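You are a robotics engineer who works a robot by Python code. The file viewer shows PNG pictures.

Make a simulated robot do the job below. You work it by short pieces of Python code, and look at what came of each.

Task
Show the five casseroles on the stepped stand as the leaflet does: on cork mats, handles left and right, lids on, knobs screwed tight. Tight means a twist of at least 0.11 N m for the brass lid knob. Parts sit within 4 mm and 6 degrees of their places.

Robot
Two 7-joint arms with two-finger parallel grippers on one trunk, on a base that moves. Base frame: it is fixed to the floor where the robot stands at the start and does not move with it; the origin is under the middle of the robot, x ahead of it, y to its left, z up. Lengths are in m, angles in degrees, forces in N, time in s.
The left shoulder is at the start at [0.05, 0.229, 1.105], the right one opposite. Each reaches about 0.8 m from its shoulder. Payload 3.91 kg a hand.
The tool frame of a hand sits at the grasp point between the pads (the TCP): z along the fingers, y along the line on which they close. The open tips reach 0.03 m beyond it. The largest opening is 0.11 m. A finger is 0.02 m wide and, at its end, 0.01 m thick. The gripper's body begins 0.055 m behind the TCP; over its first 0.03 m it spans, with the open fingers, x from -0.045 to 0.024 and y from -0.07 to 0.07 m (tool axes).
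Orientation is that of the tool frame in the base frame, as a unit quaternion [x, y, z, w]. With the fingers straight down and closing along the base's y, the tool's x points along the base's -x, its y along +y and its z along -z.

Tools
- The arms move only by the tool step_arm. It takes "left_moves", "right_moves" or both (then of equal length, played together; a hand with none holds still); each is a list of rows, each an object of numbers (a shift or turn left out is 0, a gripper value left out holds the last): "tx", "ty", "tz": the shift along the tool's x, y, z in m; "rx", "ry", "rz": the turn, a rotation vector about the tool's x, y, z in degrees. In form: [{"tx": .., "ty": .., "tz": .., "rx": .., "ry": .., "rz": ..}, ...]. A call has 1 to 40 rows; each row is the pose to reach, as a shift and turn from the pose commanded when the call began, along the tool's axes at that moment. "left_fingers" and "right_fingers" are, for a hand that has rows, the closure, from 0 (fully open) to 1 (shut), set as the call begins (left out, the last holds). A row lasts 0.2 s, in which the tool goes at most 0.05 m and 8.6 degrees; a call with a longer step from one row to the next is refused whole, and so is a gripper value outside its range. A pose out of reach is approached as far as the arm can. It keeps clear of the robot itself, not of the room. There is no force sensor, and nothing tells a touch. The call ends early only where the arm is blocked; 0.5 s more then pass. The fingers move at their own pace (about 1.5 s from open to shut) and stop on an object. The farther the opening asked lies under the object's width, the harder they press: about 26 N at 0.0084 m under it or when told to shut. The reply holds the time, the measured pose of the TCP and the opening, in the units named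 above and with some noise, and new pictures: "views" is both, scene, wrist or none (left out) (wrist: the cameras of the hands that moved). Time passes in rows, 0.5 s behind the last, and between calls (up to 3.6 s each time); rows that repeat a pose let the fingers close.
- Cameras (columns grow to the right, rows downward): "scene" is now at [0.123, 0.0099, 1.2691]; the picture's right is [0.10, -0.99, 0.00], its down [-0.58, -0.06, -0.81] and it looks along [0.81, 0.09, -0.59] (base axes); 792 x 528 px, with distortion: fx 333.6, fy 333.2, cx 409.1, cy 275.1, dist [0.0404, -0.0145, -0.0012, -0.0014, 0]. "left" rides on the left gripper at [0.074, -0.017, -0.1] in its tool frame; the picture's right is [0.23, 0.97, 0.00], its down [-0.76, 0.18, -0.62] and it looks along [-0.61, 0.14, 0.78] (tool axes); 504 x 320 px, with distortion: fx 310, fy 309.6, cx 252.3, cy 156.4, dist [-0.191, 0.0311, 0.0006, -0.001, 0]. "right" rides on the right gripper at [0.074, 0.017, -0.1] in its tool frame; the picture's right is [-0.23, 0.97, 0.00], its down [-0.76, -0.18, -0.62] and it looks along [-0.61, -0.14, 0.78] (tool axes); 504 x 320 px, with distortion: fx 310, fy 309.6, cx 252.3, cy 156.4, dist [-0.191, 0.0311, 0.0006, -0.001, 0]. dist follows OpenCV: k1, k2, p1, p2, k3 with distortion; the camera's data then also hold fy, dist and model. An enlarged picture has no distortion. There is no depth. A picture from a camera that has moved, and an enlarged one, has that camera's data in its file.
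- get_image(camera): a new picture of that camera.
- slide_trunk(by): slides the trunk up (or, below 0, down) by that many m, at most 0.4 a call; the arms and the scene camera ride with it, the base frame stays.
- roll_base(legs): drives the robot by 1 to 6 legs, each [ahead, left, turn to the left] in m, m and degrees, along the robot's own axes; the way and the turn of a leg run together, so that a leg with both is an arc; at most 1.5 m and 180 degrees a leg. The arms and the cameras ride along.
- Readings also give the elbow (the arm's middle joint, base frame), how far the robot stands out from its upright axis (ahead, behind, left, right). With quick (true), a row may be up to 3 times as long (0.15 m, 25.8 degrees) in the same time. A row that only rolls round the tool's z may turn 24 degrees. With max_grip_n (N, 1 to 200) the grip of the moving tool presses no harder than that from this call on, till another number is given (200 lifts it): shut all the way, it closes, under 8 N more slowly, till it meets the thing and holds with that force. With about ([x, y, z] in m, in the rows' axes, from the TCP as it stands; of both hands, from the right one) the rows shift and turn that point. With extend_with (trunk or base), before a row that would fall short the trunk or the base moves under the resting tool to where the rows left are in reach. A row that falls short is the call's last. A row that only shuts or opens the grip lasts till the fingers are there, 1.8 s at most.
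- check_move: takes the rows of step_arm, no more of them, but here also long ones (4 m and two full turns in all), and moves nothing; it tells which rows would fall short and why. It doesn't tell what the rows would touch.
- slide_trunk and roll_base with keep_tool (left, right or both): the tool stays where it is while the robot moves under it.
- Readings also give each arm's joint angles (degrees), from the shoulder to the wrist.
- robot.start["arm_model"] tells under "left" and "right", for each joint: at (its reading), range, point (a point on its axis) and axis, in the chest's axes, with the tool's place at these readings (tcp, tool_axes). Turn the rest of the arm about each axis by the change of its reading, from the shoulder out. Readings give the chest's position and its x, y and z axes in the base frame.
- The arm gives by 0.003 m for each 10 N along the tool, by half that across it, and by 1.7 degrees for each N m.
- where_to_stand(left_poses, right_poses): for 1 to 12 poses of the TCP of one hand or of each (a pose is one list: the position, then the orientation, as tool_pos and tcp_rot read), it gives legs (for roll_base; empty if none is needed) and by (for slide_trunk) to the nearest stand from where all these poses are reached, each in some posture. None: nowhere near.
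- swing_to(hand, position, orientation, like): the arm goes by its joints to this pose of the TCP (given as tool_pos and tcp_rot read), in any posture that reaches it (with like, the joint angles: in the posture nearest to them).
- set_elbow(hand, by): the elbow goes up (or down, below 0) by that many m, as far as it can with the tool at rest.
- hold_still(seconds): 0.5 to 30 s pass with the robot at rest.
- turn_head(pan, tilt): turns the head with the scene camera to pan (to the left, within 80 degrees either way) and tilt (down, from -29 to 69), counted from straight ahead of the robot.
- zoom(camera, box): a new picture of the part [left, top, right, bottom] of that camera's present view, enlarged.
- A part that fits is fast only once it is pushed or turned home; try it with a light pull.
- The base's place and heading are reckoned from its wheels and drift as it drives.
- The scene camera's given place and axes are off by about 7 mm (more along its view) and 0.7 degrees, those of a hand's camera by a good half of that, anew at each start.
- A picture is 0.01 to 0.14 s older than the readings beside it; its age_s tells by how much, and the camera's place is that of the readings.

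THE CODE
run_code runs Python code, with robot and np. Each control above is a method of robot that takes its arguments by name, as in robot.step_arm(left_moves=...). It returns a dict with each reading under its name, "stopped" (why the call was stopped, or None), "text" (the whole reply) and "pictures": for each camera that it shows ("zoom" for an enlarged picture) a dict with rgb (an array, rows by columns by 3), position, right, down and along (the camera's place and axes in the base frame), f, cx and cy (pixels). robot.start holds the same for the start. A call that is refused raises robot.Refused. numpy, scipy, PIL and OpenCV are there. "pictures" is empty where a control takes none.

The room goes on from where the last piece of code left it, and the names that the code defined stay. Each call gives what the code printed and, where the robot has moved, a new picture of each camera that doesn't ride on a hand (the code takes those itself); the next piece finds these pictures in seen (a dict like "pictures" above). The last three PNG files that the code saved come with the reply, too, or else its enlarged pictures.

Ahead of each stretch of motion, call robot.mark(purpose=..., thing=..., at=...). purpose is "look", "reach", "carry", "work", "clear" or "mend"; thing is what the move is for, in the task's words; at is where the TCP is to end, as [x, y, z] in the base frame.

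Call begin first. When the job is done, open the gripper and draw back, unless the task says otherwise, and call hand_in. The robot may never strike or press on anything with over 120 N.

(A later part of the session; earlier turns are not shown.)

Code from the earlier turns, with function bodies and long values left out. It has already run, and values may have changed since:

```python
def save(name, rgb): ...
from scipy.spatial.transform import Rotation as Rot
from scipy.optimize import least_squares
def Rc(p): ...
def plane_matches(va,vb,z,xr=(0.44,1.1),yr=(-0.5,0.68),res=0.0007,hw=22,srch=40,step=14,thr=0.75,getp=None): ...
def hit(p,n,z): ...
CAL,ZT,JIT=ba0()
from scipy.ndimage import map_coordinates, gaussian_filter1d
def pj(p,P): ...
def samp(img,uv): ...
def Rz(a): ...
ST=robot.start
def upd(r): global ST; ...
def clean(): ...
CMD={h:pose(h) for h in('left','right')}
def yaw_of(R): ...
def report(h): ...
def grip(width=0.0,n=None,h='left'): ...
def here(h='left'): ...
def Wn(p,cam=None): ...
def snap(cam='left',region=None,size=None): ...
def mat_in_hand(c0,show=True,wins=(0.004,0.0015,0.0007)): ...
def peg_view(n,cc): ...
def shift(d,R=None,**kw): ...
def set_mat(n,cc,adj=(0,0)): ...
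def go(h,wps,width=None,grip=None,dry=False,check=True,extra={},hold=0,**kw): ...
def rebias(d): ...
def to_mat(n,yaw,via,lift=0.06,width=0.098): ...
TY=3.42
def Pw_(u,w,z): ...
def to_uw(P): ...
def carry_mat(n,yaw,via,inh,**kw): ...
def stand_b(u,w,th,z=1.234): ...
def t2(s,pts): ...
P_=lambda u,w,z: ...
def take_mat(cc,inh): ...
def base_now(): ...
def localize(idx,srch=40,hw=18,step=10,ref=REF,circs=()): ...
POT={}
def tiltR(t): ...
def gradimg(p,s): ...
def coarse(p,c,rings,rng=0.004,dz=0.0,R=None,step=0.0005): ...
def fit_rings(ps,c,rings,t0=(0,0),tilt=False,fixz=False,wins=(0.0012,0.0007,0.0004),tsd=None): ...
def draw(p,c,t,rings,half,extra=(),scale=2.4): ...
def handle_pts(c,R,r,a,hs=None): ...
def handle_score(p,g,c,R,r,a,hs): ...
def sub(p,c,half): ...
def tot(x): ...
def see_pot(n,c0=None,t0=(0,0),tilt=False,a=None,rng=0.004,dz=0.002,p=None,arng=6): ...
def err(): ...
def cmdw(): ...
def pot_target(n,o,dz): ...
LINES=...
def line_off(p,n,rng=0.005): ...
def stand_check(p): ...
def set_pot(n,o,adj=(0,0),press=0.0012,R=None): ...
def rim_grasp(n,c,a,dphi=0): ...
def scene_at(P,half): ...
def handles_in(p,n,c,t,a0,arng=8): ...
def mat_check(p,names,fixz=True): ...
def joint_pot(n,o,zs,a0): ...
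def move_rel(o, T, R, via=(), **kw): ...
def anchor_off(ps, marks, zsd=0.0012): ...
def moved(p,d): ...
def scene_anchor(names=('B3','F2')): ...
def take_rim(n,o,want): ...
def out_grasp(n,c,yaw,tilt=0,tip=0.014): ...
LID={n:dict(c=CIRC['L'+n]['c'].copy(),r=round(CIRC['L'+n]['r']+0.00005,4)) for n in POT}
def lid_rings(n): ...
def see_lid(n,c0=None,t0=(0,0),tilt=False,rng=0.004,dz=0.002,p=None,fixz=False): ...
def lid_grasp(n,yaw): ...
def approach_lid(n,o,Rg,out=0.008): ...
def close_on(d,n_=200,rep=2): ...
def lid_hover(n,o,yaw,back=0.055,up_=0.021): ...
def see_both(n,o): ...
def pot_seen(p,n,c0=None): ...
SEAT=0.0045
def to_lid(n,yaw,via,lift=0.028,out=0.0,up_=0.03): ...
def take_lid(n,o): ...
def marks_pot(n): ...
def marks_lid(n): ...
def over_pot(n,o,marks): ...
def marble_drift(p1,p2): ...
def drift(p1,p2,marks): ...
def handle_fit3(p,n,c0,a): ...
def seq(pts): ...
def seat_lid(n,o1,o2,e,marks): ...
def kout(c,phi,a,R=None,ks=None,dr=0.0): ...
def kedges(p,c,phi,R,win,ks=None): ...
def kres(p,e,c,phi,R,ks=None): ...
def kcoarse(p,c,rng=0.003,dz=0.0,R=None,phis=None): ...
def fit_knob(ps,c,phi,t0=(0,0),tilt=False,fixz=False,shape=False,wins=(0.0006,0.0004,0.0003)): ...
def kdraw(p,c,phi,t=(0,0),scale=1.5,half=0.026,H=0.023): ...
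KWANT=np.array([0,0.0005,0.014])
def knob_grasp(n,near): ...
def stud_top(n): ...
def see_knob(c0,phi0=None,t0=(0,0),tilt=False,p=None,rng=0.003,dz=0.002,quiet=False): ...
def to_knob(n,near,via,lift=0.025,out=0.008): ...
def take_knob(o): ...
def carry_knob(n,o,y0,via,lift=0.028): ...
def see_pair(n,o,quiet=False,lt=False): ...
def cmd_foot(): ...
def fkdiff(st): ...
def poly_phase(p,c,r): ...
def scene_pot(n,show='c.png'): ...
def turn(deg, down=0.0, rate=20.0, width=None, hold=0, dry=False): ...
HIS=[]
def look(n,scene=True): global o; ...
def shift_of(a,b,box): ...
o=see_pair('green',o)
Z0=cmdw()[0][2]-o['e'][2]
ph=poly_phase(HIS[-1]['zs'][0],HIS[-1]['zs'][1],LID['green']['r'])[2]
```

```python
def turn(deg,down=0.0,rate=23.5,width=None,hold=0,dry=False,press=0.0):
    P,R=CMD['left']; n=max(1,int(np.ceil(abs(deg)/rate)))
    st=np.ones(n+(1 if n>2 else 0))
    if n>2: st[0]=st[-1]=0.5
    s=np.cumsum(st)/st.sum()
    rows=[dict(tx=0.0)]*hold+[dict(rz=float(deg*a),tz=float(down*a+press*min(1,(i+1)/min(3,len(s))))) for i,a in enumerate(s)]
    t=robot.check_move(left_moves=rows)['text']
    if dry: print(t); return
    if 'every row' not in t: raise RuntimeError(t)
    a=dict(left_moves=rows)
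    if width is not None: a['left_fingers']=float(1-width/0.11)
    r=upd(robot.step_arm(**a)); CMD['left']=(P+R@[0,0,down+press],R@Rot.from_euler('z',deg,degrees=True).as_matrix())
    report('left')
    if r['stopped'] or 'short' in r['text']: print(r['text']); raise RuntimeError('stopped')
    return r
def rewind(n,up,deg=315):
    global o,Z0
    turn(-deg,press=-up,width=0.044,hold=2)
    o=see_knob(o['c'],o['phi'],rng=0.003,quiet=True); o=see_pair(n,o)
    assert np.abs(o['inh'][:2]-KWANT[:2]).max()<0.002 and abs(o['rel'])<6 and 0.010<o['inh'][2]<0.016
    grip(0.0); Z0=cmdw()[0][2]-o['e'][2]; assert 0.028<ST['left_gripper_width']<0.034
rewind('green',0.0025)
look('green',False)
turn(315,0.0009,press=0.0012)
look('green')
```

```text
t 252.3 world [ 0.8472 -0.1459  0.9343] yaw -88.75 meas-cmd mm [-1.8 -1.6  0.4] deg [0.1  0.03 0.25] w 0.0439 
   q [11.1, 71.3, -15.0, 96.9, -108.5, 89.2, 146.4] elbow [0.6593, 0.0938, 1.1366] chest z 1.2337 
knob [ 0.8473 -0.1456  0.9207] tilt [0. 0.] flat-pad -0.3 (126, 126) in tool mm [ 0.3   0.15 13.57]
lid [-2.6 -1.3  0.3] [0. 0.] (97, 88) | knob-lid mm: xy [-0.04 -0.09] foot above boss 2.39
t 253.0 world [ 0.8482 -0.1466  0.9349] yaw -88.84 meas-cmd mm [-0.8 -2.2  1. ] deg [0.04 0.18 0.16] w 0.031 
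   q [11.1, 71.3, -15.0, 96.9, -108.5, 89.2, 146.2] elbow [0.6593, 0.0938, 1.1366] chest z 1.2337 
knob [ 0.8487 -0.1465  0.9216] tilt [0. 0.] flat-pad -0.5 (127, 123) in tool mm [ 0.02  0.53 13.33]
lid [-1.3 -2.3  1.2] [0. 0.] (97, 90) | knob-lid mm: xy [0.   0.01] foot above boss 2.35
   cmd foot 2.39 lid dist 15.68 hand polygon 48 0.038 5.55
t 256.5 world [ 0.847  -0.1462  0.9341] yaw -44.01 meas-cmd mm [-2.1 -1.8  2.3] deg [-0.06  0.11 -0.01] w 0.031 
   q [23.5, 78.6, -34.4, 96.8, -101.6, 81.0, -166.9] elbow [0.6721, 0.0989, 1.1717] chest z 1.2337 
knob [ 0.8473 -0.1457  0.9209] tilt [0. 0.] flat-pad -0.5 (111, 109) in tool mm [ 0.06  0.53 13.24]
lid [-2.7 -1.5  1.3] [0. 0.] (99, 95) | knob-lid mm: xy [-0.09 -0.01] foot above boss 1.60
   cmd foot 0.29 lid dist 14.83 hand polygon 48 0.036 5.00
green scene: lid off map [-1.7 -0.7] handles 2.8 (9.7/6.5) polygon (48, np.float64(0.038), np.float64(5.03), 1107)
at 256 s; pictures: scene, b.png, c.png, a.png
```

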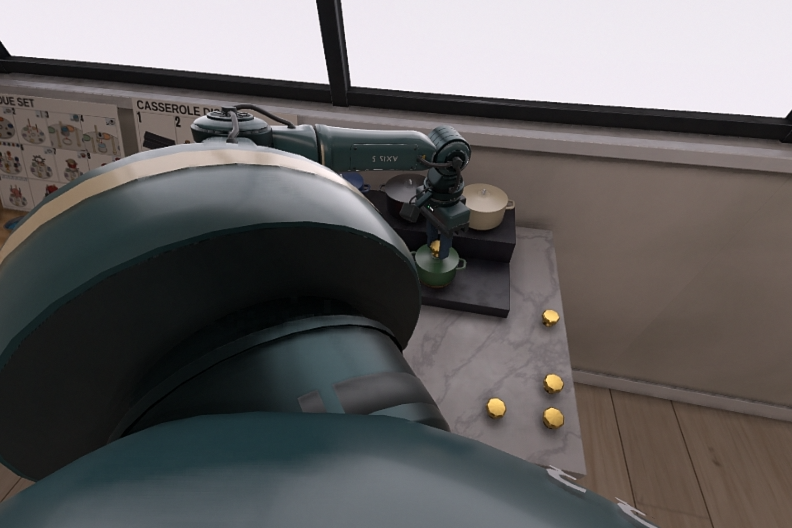

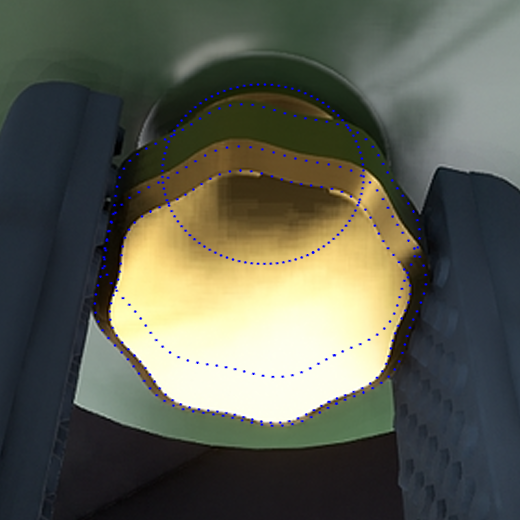

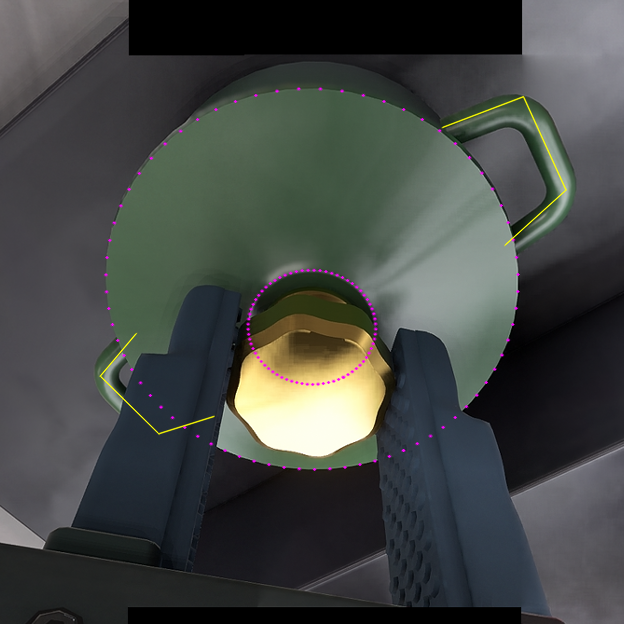

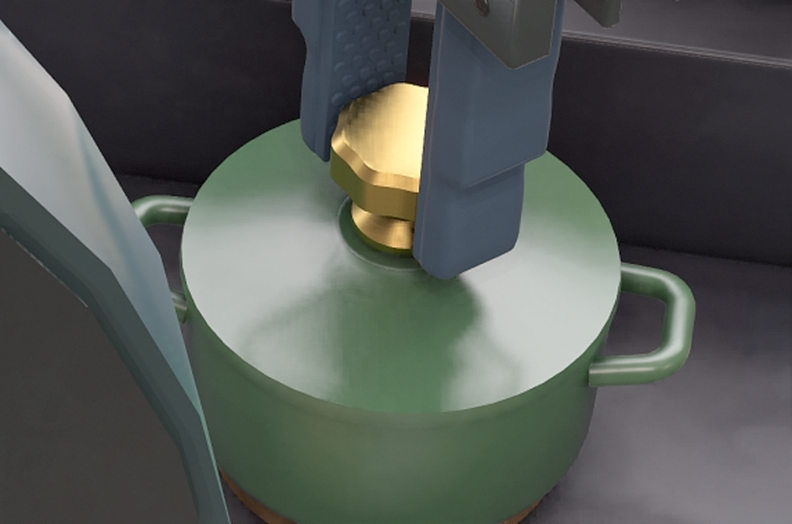

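```python
def phase(): 
    h=HIS[-1]; return poly_phase(h['zs'][0],h['zs'][1],LID[h['n']]['r'])[2]
def dph(a,b): return (a-b+3.75)%7.5-3.75
p0=phase()
rewind('green',0.0017)
look('green',False)
turn(161.25,0.00045,press=0.0010)
look('green')
if abs(dph(phase(),p0))<0.8 and HIS[-1]['zs'][2]>2.0:
    turn(153.75,0.00043); look('green')
```

```text
t 260.6 world [ 0.8466 -0.1442  0.9349] yaw -88.75 meas-cmd mm [-2.5  0.1  1.4] deg [-0.09 -0.25  0.25] w 0.0437 
   q [10.9, 72.3, -15.7, 97.2, -108.0, 87.8, 146.8] elbow [0.6606, 0.0961, 1.139] chest z 1.2342 
knob [ 0.8473 -0.1445  0.9207] tilt [0. 0.] flat-pad -0.8 (126, 125) in tool mm [-0.28  0.63 14.17]
lid [-2.7 -0.3  1.2] [0. 0.] (95, 87) | knob-lid mm: xy [-0.02 -0.04] foot above boss 1.50
t 261.3 world [ 0.8488 -0.145   0.9344] yaw -88.94 meas-cmd mm [-0.2 -0.7  0.9] deg [-0.15 -0.01  0.06] w 0.031 
   q [11.0, 72.2, -15.7, 97.0, -107.6, 88.0, 146.3] elbow [0.6606, 0.0961, 1.139] chest z 1.2342 
knob [ 0.8494 -0.1454  0.9199] tilt [0. 0.] flat-pad -0.8 (125, 123) in tool mm [-0.4   0.55 14.48]
lid [-0.5 -1.1  0.4] [0. 0.] (96, 87) | knob-lid mm: xy [-0.11 -0.11] foot above boss 1.48
   cmd foot 1.50 lid dist 15.95 hand polygon 48 0.039 5.16
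t 263.3 world [ 0.8488 -0.1446  0.9335] yaw 109.73 meas-cmd mm [-0.3 -0.3  1.5] deg [ 0.2  -0.15 -0.02] w 0.031 
   q [17.7, 76.2, -26.2, 96.9, -104.3, 83.9, -13.4] elbow [0.6697, 0.0952, 1.1624] chest z 1.2337 
knob [ 0.8481 -0.1443  0.919 ] tilt [0. 0.] flat-pad -0.7 (126, 123) in tool mm [-0.46  0.55 14.56]
lid [-1.8 -0.2 -0.1] [0. 0.] (97, 97) | knob-lid mm: xy [-0.09  0.11] foot above boss 1.00
   cmd foot 0.05 lid dist 15.56 hand polygon 48 0.037 3.77
green scene: lid off map [-1.7 -0.7] handles 2.6 (9.5/6.4) polygon (48, np.float64(0.044), np.float64(4.98), 1200)
t 265.3 world [ 0.8487 -0.1464  0.9333] yaw -44.34 meas-cmd mm [-0.3 -2.   1.7] deg [-0.17  0.07 -0.35] w 0.031 
   q [22.9, 78.6, -33.8, 96.8, -101.6, 81.0, -167.3] elbow [0.6702, 0.0983, 1.172] chest z 1.2337 
knob [ 0.8493 -0.1462  0.919 ] tilt [0. 0.] flat-pad -0.7 (98, 96) in tool mm [-0.32  0.53 14.34]
lid [-0.8 -2.   0.2] [0. 0.] (97, 96) | knob-lid mm: xy [-0.01 -0.  ] foot above boss 0.73
   cmd foot -0.38 lid dist 15.07 hand polygon 48 0.036 4.45
green scene: lid off map [-1.9 -0.8] handles 2.4 (9.4/6.4) polygon (48, np.float64(0.04), np.float64(4.74), 1093)
at 265 s; pictures: scene, b.png, c.png, a.png
```

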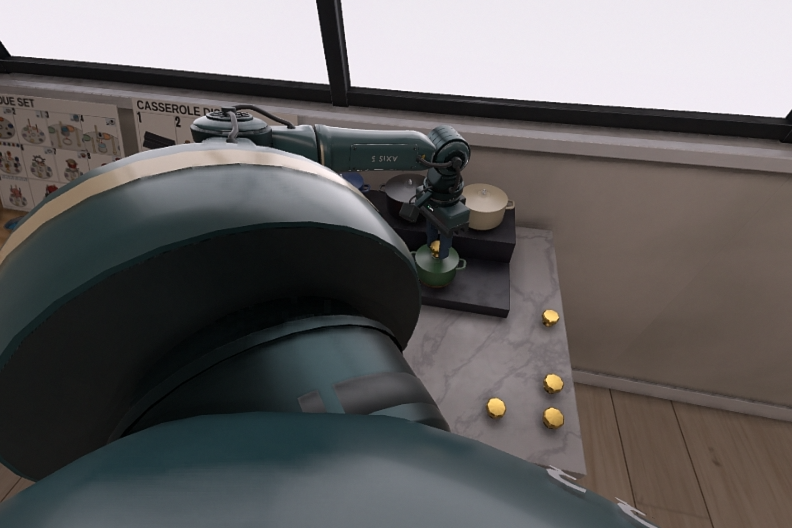

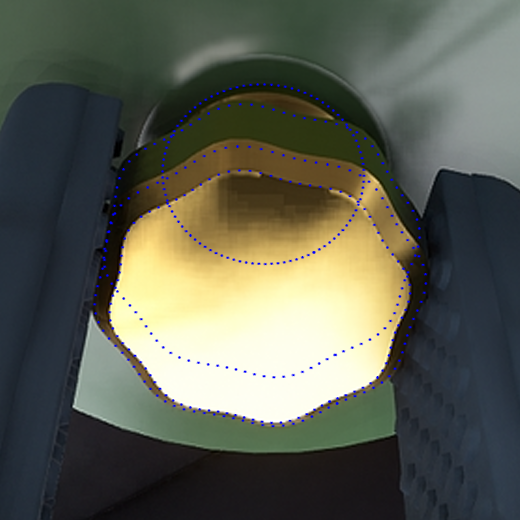

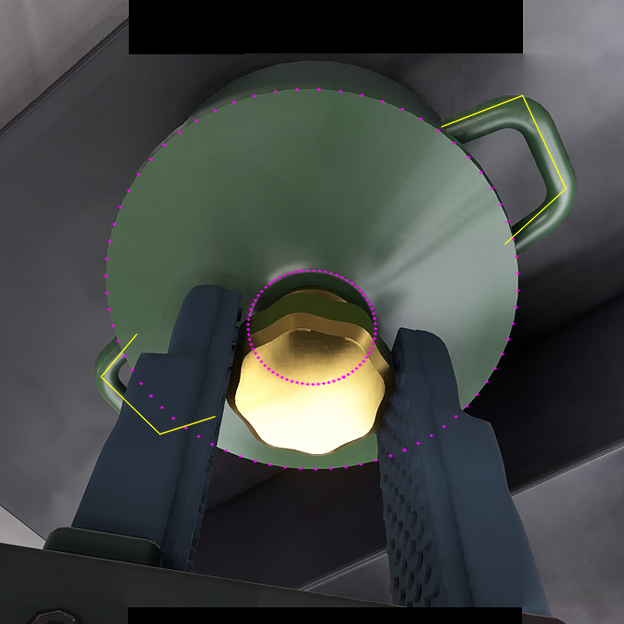

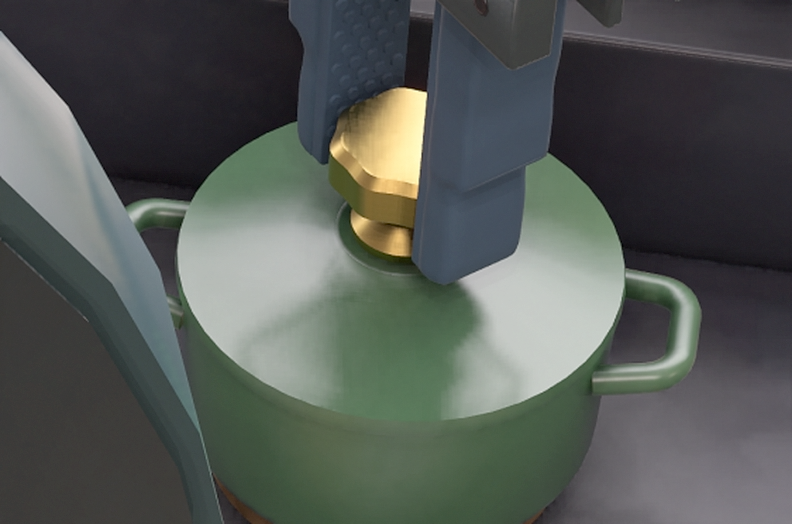

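```python
p0=phase()
rewind('green',0.0009)
look('green',False)
turn(138.75,0.0004,press=0.0005)
look('green'); print('lid moved',dph(phase(),p0))
```

```text
t 269.5 world [ 0.8489 -0.146   0.9334] yaw -88.71 meas-cmd mm [-0.2 -1.7  0.9] deg [-0.23 -0.04  0.29] w 0.0443 
   q [11.3, 72.1, -16.0, 96.8, -107.8, 87.9, 146.5] elbow [0.6627, 0.0958, 1.1359] chest z 1.2334 
knob [ 0.8488 -0.1467  0.9193] tilt [0. 0.] flat-pad -1.2 (127, 126) in tool mm [-0.69 -0.17 14.11]
lid [-1.1 -2.4  0.6] [0. 0.] (95, 86) | knob-lid mm: xy [-0.18 -0.08] foot above boss 0.65
t 270.2 world [ 0.848  -0.1454  0.9327] yaw -89.24 meas-cmd mm [-1.  -1.   0.2] deg [-0.13 -0.11 -0.24] w 0.0311 
   q [11.1, 72.3, -16.0, 96.9, -107.7, 87.7, 146.1] elbow [0.6627, 0.0969, 1.1455] chest z 1.2334 
knob [ 0.8486 -0.1452  0.9189] tilt [0. 0.] flat-pad -0.8 (125, 122) in tool mm [ 0.2   0.57 13.77]
lid [-1.4 -0.9  0.3] [0. 0.] (98, 91) | knob-lid mm: xy [-0.05 -0.13] foot above boss 0.58
   cmd foot 0.65 lid dist 14.35 hand polygon 48 0.037 4.63
t 272.0 world [ 0.8488 -0.1455  0.9317] yaw 132.12 meas-cmd mm [-0.3 -1.2  0.1] deg [ 0.16  0.17 -0.13] w 0.0311 
   q [18.2, 76.1, -26.8, 96.6, -104.1, 84.0, 8.6] elbow [0.6675, 0.0961, 1.16] chest z 1.2334 
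knob [ 0.8484 -0.146   0.918 ] tilt [0. 0.] flat-pad -0.8 (111, 105) in tool mm [ 0.2   0.56 13.75]
lid [-1.5 -1.9 -0.3] [0. 0.] (100, 97) | knob-lid mm: xy [-0.06  0.03] foot above boss 0.24
   cmd foot -0.25 lid dist 13.99 hand polygon 48 0.035 3.10
green scene: lid off map [-1.4 -1.3] handles 2.0 (9.7/6.8) polygon (48, np.float64(0.037), np.float64(3.31), 1109)
lid moved -1.4300000000000002
at 272 s; pictures: scene, b.png, c.png, a.png
```

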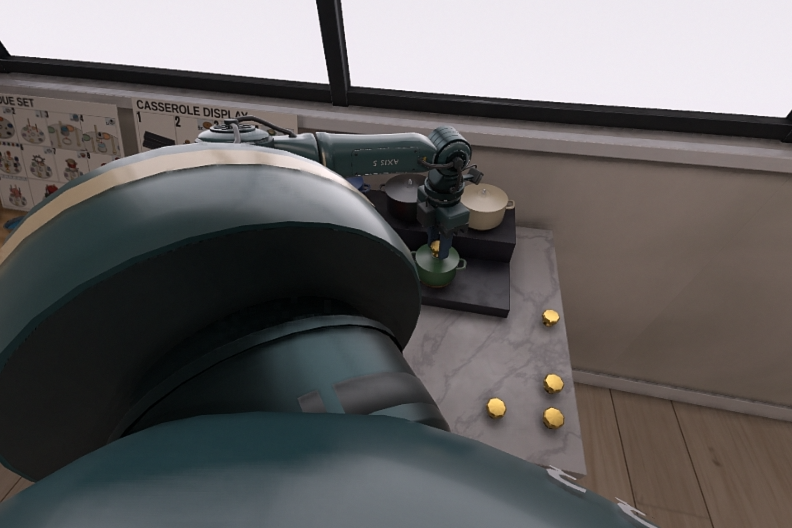

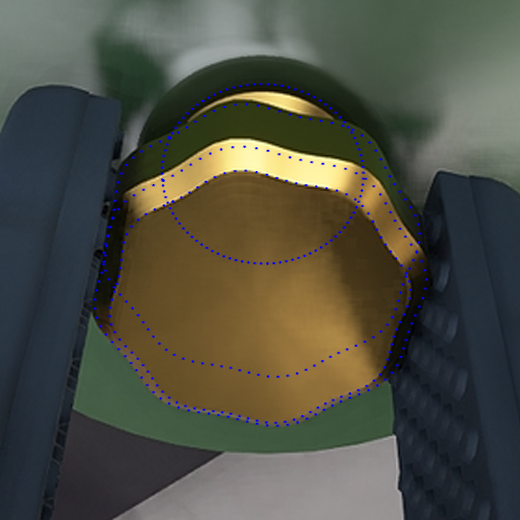

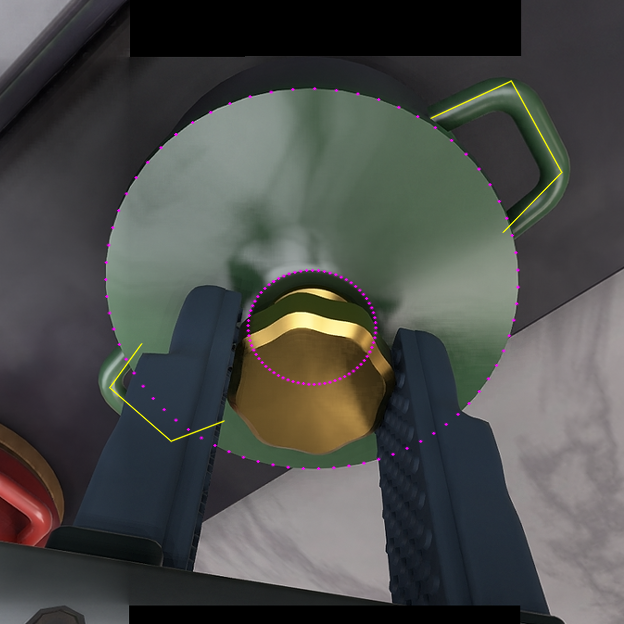

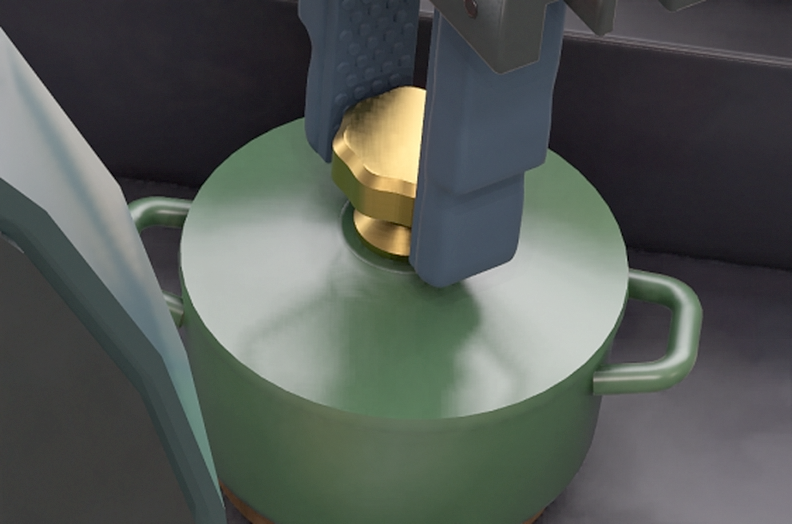

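```python
p0=phase()
turn(41.25,0.00012,rate=21)
look('green'); print('lid moved',dph(phase(),p0))
```

```text
t 272.8 world [ 0.8478 -0.1441  0.9328] yaw 91.14 meas-cmd mm [-1.2  0.3  1.3] deg [0.13 0.01 0.14] w 0.0311 
   q [19.5, 77.1, -29.1, 96.9, -103.3, 82.8, -32.0] elbow [0.6721, 0.0974, 1.1641] chest z 1.2334 
knob [ 0.8473 -0.1443  0.919 ] tilt [0. 0.] flat-pad -0.8 (124, 121) in tool mm [ 0.22  0.57 13.72]
lid [-2.7 -0.2  0.8] [0. 0.] (99, 93) | knob-lid mm: xy [-0.03  0.1 ] foot above boss 0.23
   cmd foot -0.37 lid dist 13.95 hand polygon 48 0.037 2.65
green scene: lid off map [-1.9 -1.3] handles 2.4 (9.0/6.3) polygon (48, np.float64(0.041), np.float64(3.61), 1231)
lid moved 0.2999999999999998
at 273 s; pictures: scene, b.png, c.png, a.png
```

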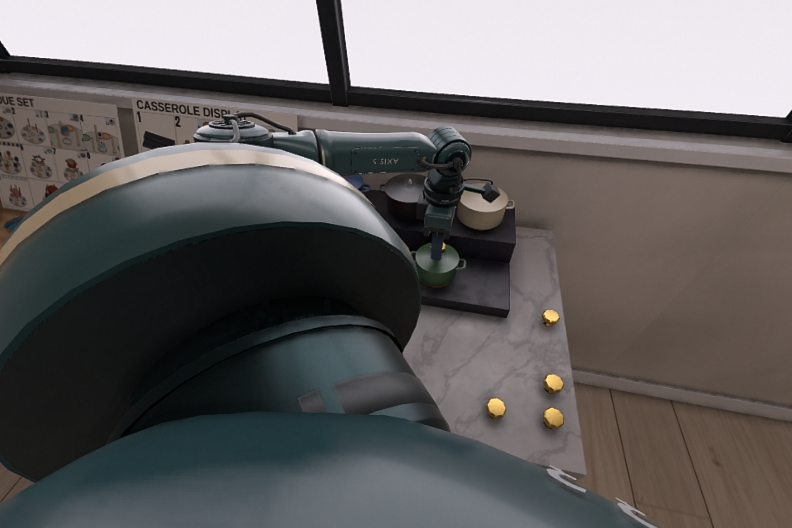

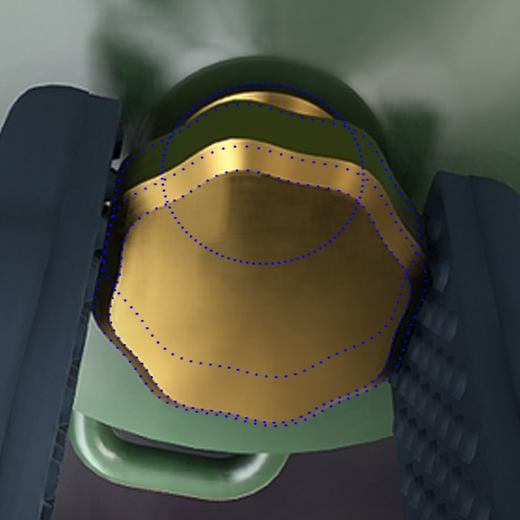

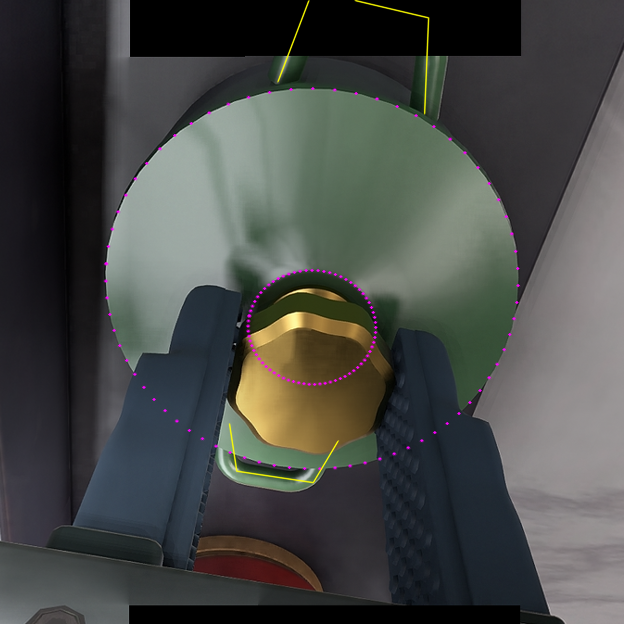

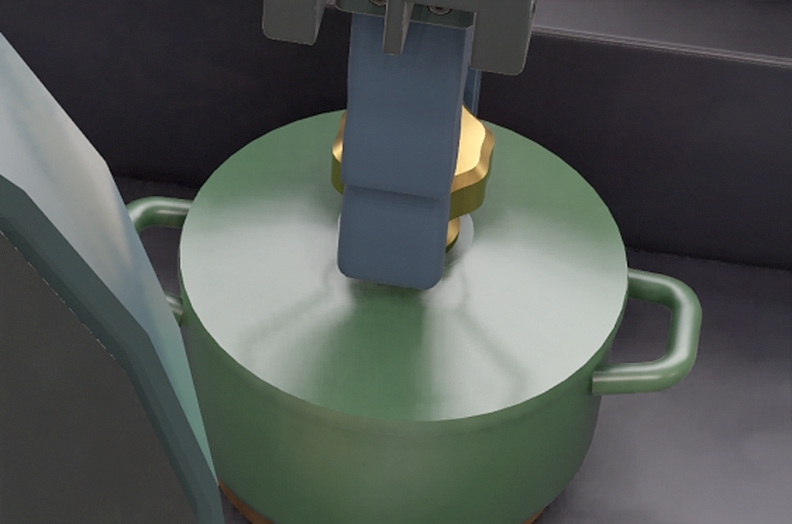

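```python
p0=phase()
turn(33.75,0.0001,rate=17)
look('green'); print('lid moved',dph(phase(),p0))
```

```text
t 273.6 world [ 0.8495 -0.1442  0.9327] yaw 57.35 meas-cmd mm [0.4 0.1 1.3] deg [ 0.26 -0.14  0.1 ] w 0.0311 
   q [20.8, 77.5, -30.7, 96.8, -102.9, 82.3, -65.7] elbow [0.6695, 0.0958, 1.1686] chest z 1.2334 
knob [ 0.8489 -0.1441  0.9191] tilt [0. 0.] flat-pad -0.8 (119, 119) in tool mm [ 0.3   0.55 13.6 ]
lid [-1.1  0.1  0.8] [0. 0.] (97, 89) | knob-lid mm: xy [-0.04 -0.04] foot above boss 0.25
   cmd foot -0.47 lid dist 13.85 hand polygon 48 0.038 0.00
green scene: lid off map [-1.8 -0.5] handles 2.0 (9.4/6.3) polygon (48, np.float64(0.039), np.float64(0.57), 1115)
lid moved -3.04
at 274 s; pictures: scene, b.png, c.png, a.png
```

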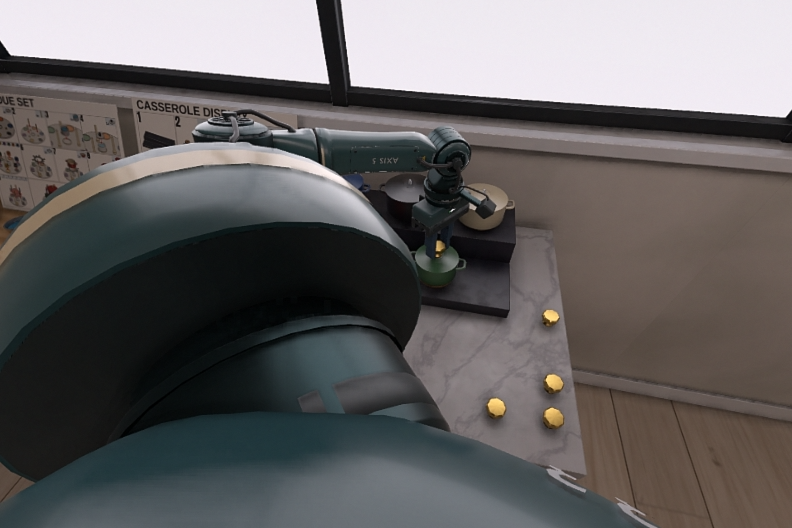

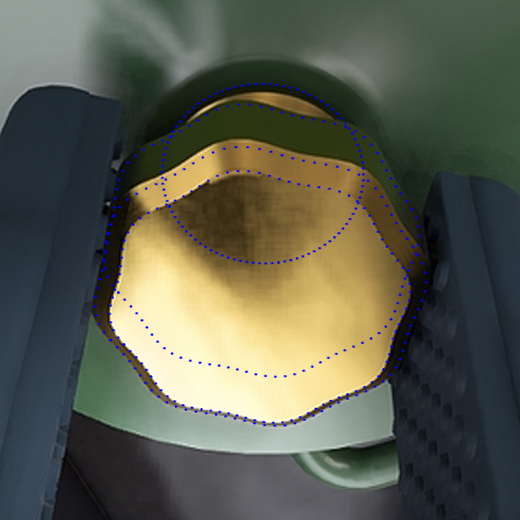

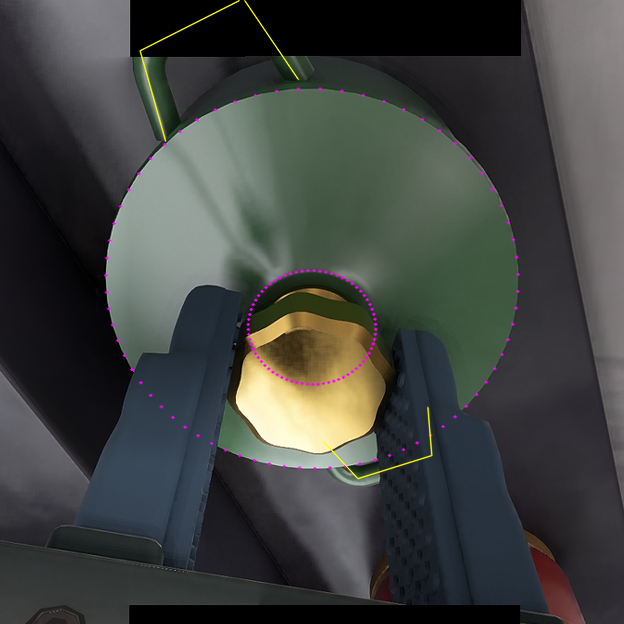

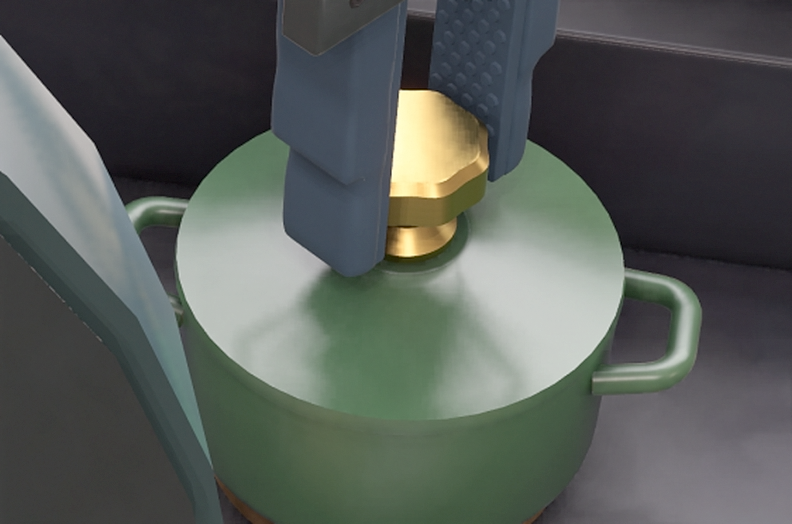

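```python
p0=phase(); iA=len(HIS)-1
turn(0,0.0,press=0.004)
look('green'); print('lid moved',dph(phase(),p0))
clean(); save('a.png',HIS[-1]['o']['p']['rgb'][::2,::2]); print(HIS[-1]['o']['p']['rgb'].shape, HIS[-1]['o']['p'].keys())
```

```text
t 274.1 world [ 0.8494 -0.1442  0.9326] yaw 57.41 meas-cmd mm [0.3 0.2 5.2] deg [ 0.26 -0.23  0.16] w 0.0311 
   q [20.8, 77.4, -30.8, 96.6, -103.1, 82.2, -65.8] elbow [0.67, 0.0956, 1.1649] chest z 1.2338 
knob [ 0.8488 -0.1441  0.919 ] tilt [0. 0.] flat-pad -0.7 (121, 120) in tool mm [ 0.31  0.55 13.58]
lid [-1.1  0.2  0.8] [0. 0.] (97, 90) | knob-lid mm: xy [-0.1  -0.05] foot above boss 0.23
   cmd foot -4.47 lid dist 13.81 hand polygon 48 0.037 0.08
green scene: lid off map [-1.5 -0.5] handles 1.8 (9.3/6.3) polygon (48, np.float64(0.032), np.float64(0.0), 1129)
lid moved -0.5699999999999998
(693, 1588, 3) dict_keys(['rgb', 'mask', 'f', 'cx', 'cy', 'position', 'right', 'down', 'along', 'cam'])
at 274 s; pictures: scene, a.png
```

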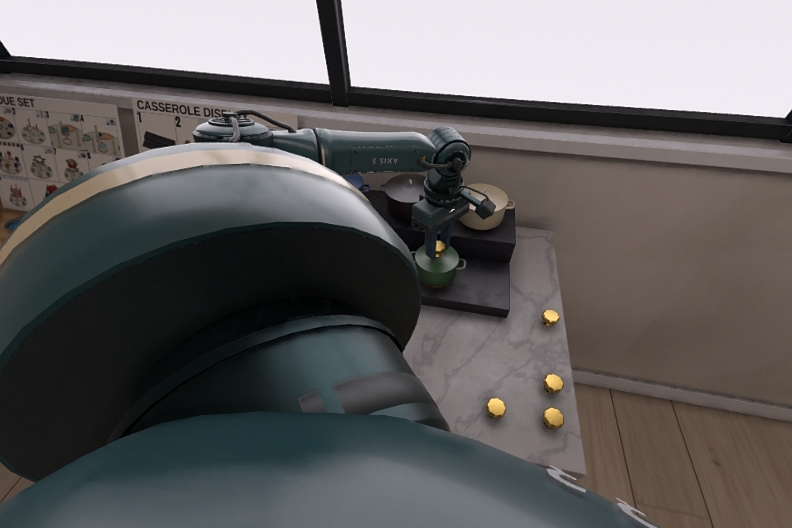

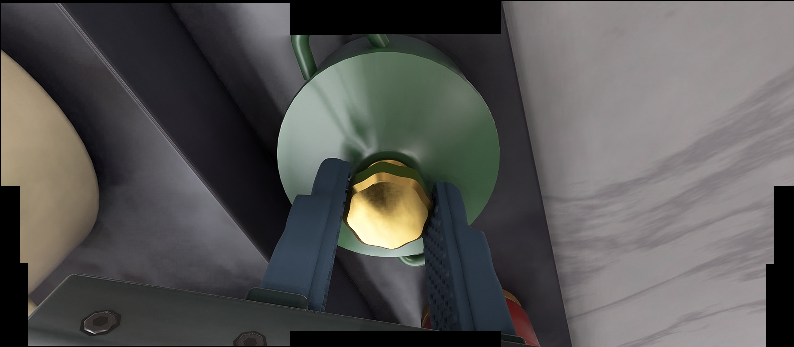

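```python
def rel_motion(o1,o2,z=None):
    p1,p2=o1['p'],o2['p']; z=ZT if z is None else z
    M=plane_matches(p1,p2,z,getp=lambda v:v,srch=14,hw=18,step=9,thr=0.85)
    X=hit(p1,M[:,:2],z); piv=o1['c']; d0=(yaw_of(o2['R'])-yaw_of(o1['R'])+180)%360-180
    def cam(x):
        Q=Rot.from_rotvec(x[:3],degrees=True).as_matrix(); q=dict(p1); q['position']=piv+Q@(p1['position']-piv)+x[3:]/1000
        for k in('right','down','along'): q[k]=Q@p1[k]
        return q
    def f(x): return np.r_[(hit(cam(x),M[:,2:4],z)-X)[:,:2].ravel()*1000,x[3:]*0.5,x[:2]*0.5]
    s=least_squares(f,np.r_[0,0,d0,0,0,0],loss='cauchy',f_scale=0.1)
    print('   image motion: n',len(M),'rot',s.x[:3].round(3),'shift mm',s.x[3:].round(2),'res %.3f'%np.median(np.abs(s.fun))); return s.x
rel_motion(HIS[-2]['o'],HIS[-1]['o'])
def pot_turn(h1,h2):
    # handle shift in the scene zooms, as an angle
    out=[]
    for s_ in(-1,1):
        ds=[]
        pts=handle_pts(h1['zs'][1]-[0,0,SEAT],np.eye(3),POT[h1['n']]['r'],h1['zs'][2])
        out.append(pts)
    return out
p0=phase(); h0=poly_phase(o['p'],o['lid'],LID['green']['r'])[2]
turn(3,0.0)
look('green'); print('lid moved scene',dph(phase(),p0),'hand',dph(poly_phase(o['p'],o['lid'],LID['green']['r'])[2],h0))
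rel_motion(HIS[-2]['o'],HIS[-1]['o'])
a,b=HIS[-2]['zs'][0],HIS[-1]['zs'][0]; print(a['cx'],b['cx'],a['cy'],b['cy'],a['f'],b['f'])
print('right handle',shift_of(a,b,(628,255,712,400)),'left',shift_of(a,b,(140,190,180,232)))
```

```text
image motion: n 477 rot [-0.038 -0.022 -0.31 ] shift mm [ 0.3   0.11 -0.03] res 0.041
t 274.6 world [ 0.8485 -0.1443  0.9333] yaw 54.67 meas-cmd mm [-0.6  0.   5.9] deg [ 0.22 -0.    0.42] w 0.0311 
   q [20.9, 77.4, -30.9, 96.6, -103.0, 82.2, -68.6] elbow [0.67, 0.0956, 1.1649] chest z 1.2336 
knob [ 0.8479 -0.1442  0.9196] tilt [0. 0.] flat-pad -0.9 (119, 117) in tool mm [ 0.26  0.56 13.65]
lid [-2.2  0.1  1.4] [0. 0.] (97, 87) | knob-lid mm: xy [0.1 0. ] foot above boss 0.22
   cmd foot -4.47 lid dist 13.87 hand polygon 48 0.030 7.21
green scene: lid off map [-1.5 -0.5] handles 1.6 (9.3/6.3) polygon (48, np.float64(0.034), np.float64(7.36), 1118)
lid moved scene -0.14000000000000057 hand -0.370000000000001
   image motion: n 412 rot [-0.007 -0.007 -2.36 ] shift mm [ 0.15 -0.15  0.37] res 0.054
115.0 115.0 442.4 442.4 3425.8 3425.8
right handle (1.0, array([ 0.04, -0.11], dtype=float32)) left (0.994, array([ 0.41, -0.3 ], dtype=float32))
at 275 s; pictures: scene, b.png, c.png, a.png
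```

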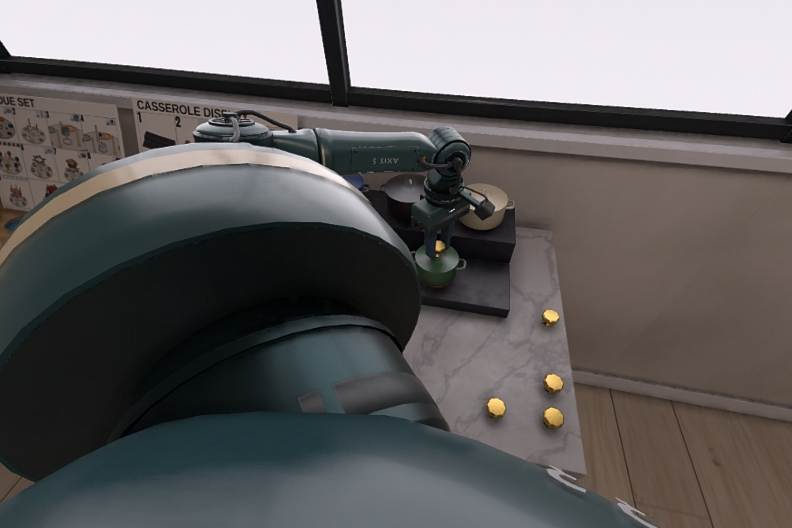

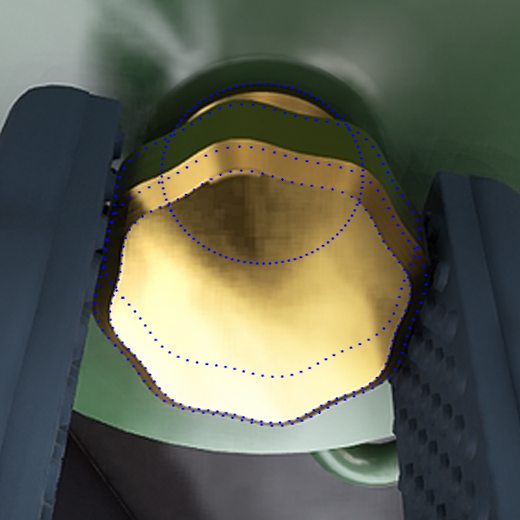

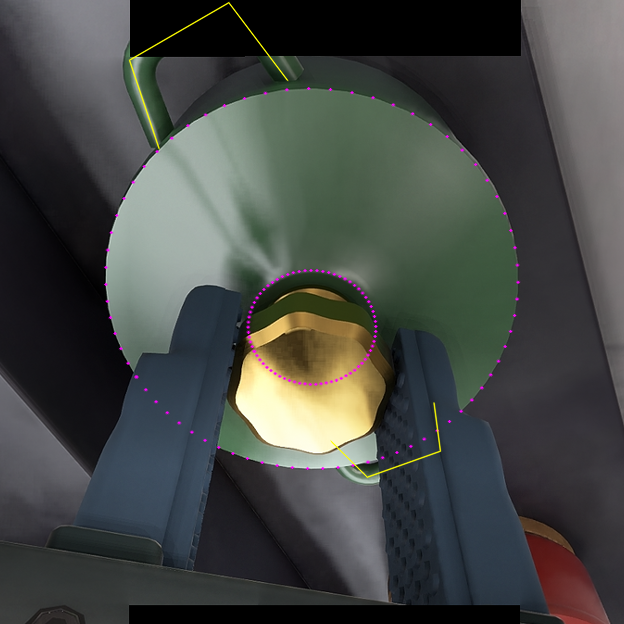

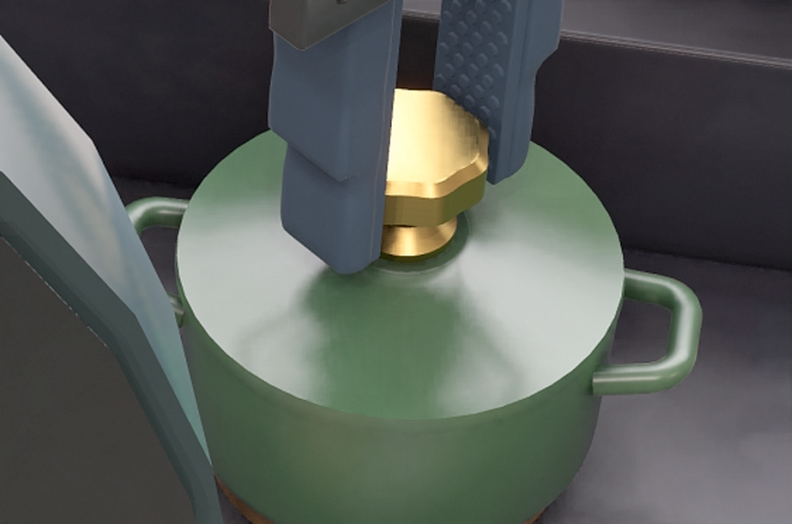

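```python
print({k:(np.round(to_uw(v[0]),4),v[0][2].round(4),np.round(to_uw(v[1]),4)) if hasattr(v[0],'__len__') and len(v[0])==3 else v for k,v in LINES.items()})
```

```text
{'bf': (array([-0.1059, -0.3142,  0.889 ]), np.float64(0.889), array([-0.0773,  0.1649,  0.889 ])), 'bb': (array([ 0.0338, -0.3226,  0.889 ]), np.float64(0.889), array([0.0625, 0.1566, 0.889 ])), 'bl': (array([-0.0689,  0.1719,  0.889 ]), np.float64(0.889), array([0.0559, 0.1645, 0.889 ])), 'br': (array([-0.0984, -0.3222,  0.889 ]), np.float64(0.889), array([ 0.0264, -0.3297,  0.889 ])), 'ff': (array([-0.2457, -0.3059,  0.829 ]), np.float64(0.829), array([-0.2171,  0.1733,  0.829 ])), 'fl': (array([-0.2086,  0.1803,  0.829 ]), np.float64(0.829), array([-0.0838,  0.1728,  0.829 ])), 'fr': (array([-0.2381, -0.3139,  0.829 ]), np.float64(0.829), array([-0.1134, -0.3213,  0.829 ]))}
at 275 s; pictures: none, as the robot has not moved
```

```python
def line_normal(p,n,dbg=None):
    A,B=(Pw_(*x) for x in LINES[n]); nn=Rz(TY)@([1,0,0] if n[1] in 'fb' else [0,1,0])
    lo=line_off(p,n,0.006)
    if lo is None: return None
    X=A+np.linspace(0,1,1500)[:,None]*(B-A)+nn*lo[0]/1000; X=X[(X-p['position'])@p['along']>0.04]
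    u=pj(p,X); H,Wd=p['rgb'].shape[:2]; u=u[(u[:,0]>12)&(u[:,1]>12)&(u[:,0]<Wd-12)&(u[:,1]<H-12)]
    if len(u)<20: return None
    t=(u[-1]-u[0]); L=np.linalg.norm(t); t/=L; nr=np.array([t[1],-t[0]]); x=np.arange(0,L,3.0); c=np.zeros(2)
    for w in(9,4,3):
        s=np.arange(-w-3,w+3.01,0.5); U=u[0]+x[:,None]*t+np.polyval(c,x)[:,None]*nr
        G=U[:,None]+s[None,:,None]*nr; ok=samp(p['mask'].astype(np.float32),G).min(1)>0.99
        prof=np.mean([samp(p['rgb'],G+k*t) for k in(-1.5,0,1.5)],0).mean(2); g=gaussian_filter1d(prof,2.0,axis=1,order=1)
        if w==9: m=np.median(g[ok],0); sg=np.sign(m[np.abs(m).argmax()])
        g=g*sg; g2=g.copy(); g2[:,:6]=-9; g2[:,-6:]=-9; k=g2.argmax(1); i=np.arange(len(x)); y0,y1,y2=g[i,k-1],g[i,k],g[i,k+1]
        e=np.polyval(c,x)+s[k]+0.5*np.clip((y0-y2)/(2*(y0-2*y1+y2)-1e-9),-1,1); ok&=(y1>0.8)&(y1>=y0)&(y1>=y2)
        if ok.sum()<15: return None
        r=least_squares(lambda c_:np.polyval(c_,x[ok])-e[ok],c if w<9 else [0,np.median(e[ok])],loss='cauchy',f_scale=0.3 if w<9 else 1,x_scale=[1e-3,1]); c=r.x
    e0,e1=[u[0]+xx*t+np.polyval(c,xx)*nr for xx in(0,L)]
    r0,r1=[Rc(p)@np.r_[(q-[p['cx'],p['cy']])/p['f'],1] for q in(e0,e1)]; N=np.cross(r0,r1)
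    return N/np.linalg.norm(N),int((np.abs(r.fun)<0.5).sum()),round(float(np.median(np.abs(r.fun))),2)
def true_yaw(o_,names=('ff','bf')):
    a,b=[line_normal(o_['p'],n) for n in names]
    if a is None or b is None: return None
    d=np.cross(a[0],b[0]); d*=np.sign(d[1]); dt=o_['R'].T@d
    return round(float(np.degrees(np.arctan2(dt[1],dt[0]))),3),round(float(np.degrees(np.arctan2(d[1],d[0]))-90-TY),3),a[1:],b[1:]
for h in HIS[-6:]: print(h['t'],'read yaw %.2f'%yaw_of(h['o']['R']),true_yaw(h['o']))
for i in range(3):
    o_=dict(p=snap(),R=here()[1]); print(true_yaw(o_))
```

```text
270.2 read yaw -89.24 (-2.6, -0.059, (177, 0.03), (218, 0.08))
272.0 read yaw 132.12 (-140.95, -0.346, (229, 0.06), (229, 0.05))
272.8 read yaw 91.14 (178.195, -0.471, (136, 0.05), (195, 0.06))
273.6 read yaw 57.35 (144.515, -0.586, (222, 0.05), (54, 1.06))
274.1 read yaw 57.41 (144.174, -0.184, (223, 0.05), (56, 1.02))
274.6 read yaw 54.67 (141.796, -0.55, (218, 0.06), (56, 1.06))
(141.797, -0.55, (218, 0.06), (55, 1.05))
(141.796, -0.549, (218, 0.05), (53, 1.05))
(141.796, -0.549, (218, 0.05), (57, 1.08))
at 275 s; pictures: 2731_zoom.png, 2732_zoom.png, 2733_zoom.png
```

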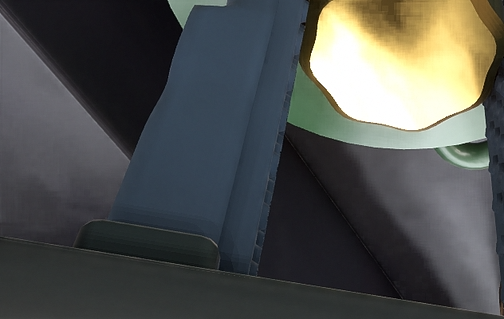

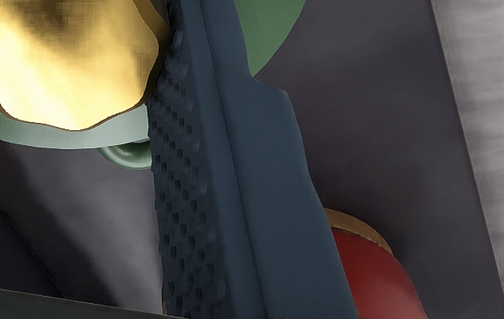

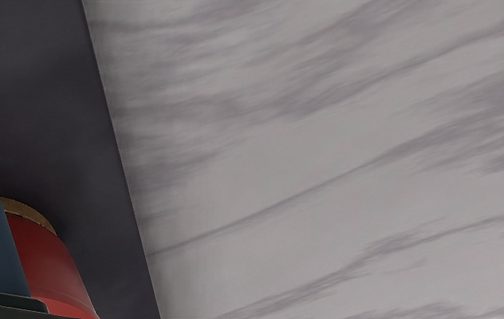

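```python
def state(o_,n,names=('ff','bf')):
    ty=true_yaw(o_,names); ph=poly_phase(o_['p'],o_['lid'],LID[n]['r'])[2]
    return ty[0],ph-ty[1],o_['rel']
def step(n,deg,press=0.0,names=('ff','bf'),scene=True):
    s0=state(o,n,names); turn(deg,0.0,press=press,rate=8); look(n,scene); s1=state(o,n,names)
    dy=(s1[0]-s0[0]+180)%360-180
    print('>> cmd %.1f hand %.2f lid %.2f pad twist %.2f'%(-deg,dy,dph(s1[1],s0[1]),s1[2]-s0[2]))
    return dy,dph(s1[1],s0[1])
dy,dl=step('green',3)
if abs(dl)<0.6: dy,dl=step('green',3)
```

```text
t 275.1 world [ 0.8501 -0.1434  0.9326] yaw 51.68 meas-cmd mm [1.  1.  5.2] deg [ 0.23 -0.15  0.43] w 0.0311 
   q [21.0, 77.5, -31.0, 96.6, -103.0, 82.2, -71.3] elbow [0.67, 0.0956, 1.1649] chest z 1.2336 
knob [ 0.8495 -0.1432  0.9189] tilt [0. 0.] flat-pad -0.8 (121, 121) in tool mm [ 0.27  0.56 13.64]
lid [-0.5  1.   0.7] [0. 0.] (99, 90) | knob-lid mm: xy [-0. -0.] foot above boss 0.19
   cmd foot -4.47 lid dist 13.83 hand polygon 48 0.034 6.87
green scene: lid off map [-1.5 -0.5] handles 1.6 (9.4/6.4) polygon (48, np.float64(0.035), np.float64(7.3), 1120)
>> cmd -3.0 hand -3.00 lid -0.36 pad twist 0.04
t 275.7 world [ 0.8495 -0.1451  0.9337] yaw 48.50 meas-cmd mm [ 0.4 -0.8  6.3] deg [ 0.26 -0.17  0.25] w 0.0311 
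   q [21.1, 77.5, -31.2, 96.6, -103.0, 82.1, -74.6] elbow [0.672, 0.0962, 1.1701] chest z 1.2336 
knob [ 0.8489 -0.1449  0.9201] tilt [0. 0.] flat-pad -0.9 (117, 115) in tool mm [ 0.3   0.55 13.59]
lid [-1.1 -0.7  1.9] [0. 0.] (97, 87) | knob-lid mm: xy [-0.02 -0.05] foot above boss 0.21
   cmd foot -4.47 lid dist 13.80 hand polygon 48 0.038 6.63
green scene: lid off map [-1.5 -0.5] handles 1.4 (9.3/6.3) polygon (48, np.float64(0.035), np.float64(7.1), 1115)
>> cmd -3.0 hand -3.24 lid -0.30 pad twist -0.04
at 276 s; pictures: scene, b.png, c.png, a.png
```

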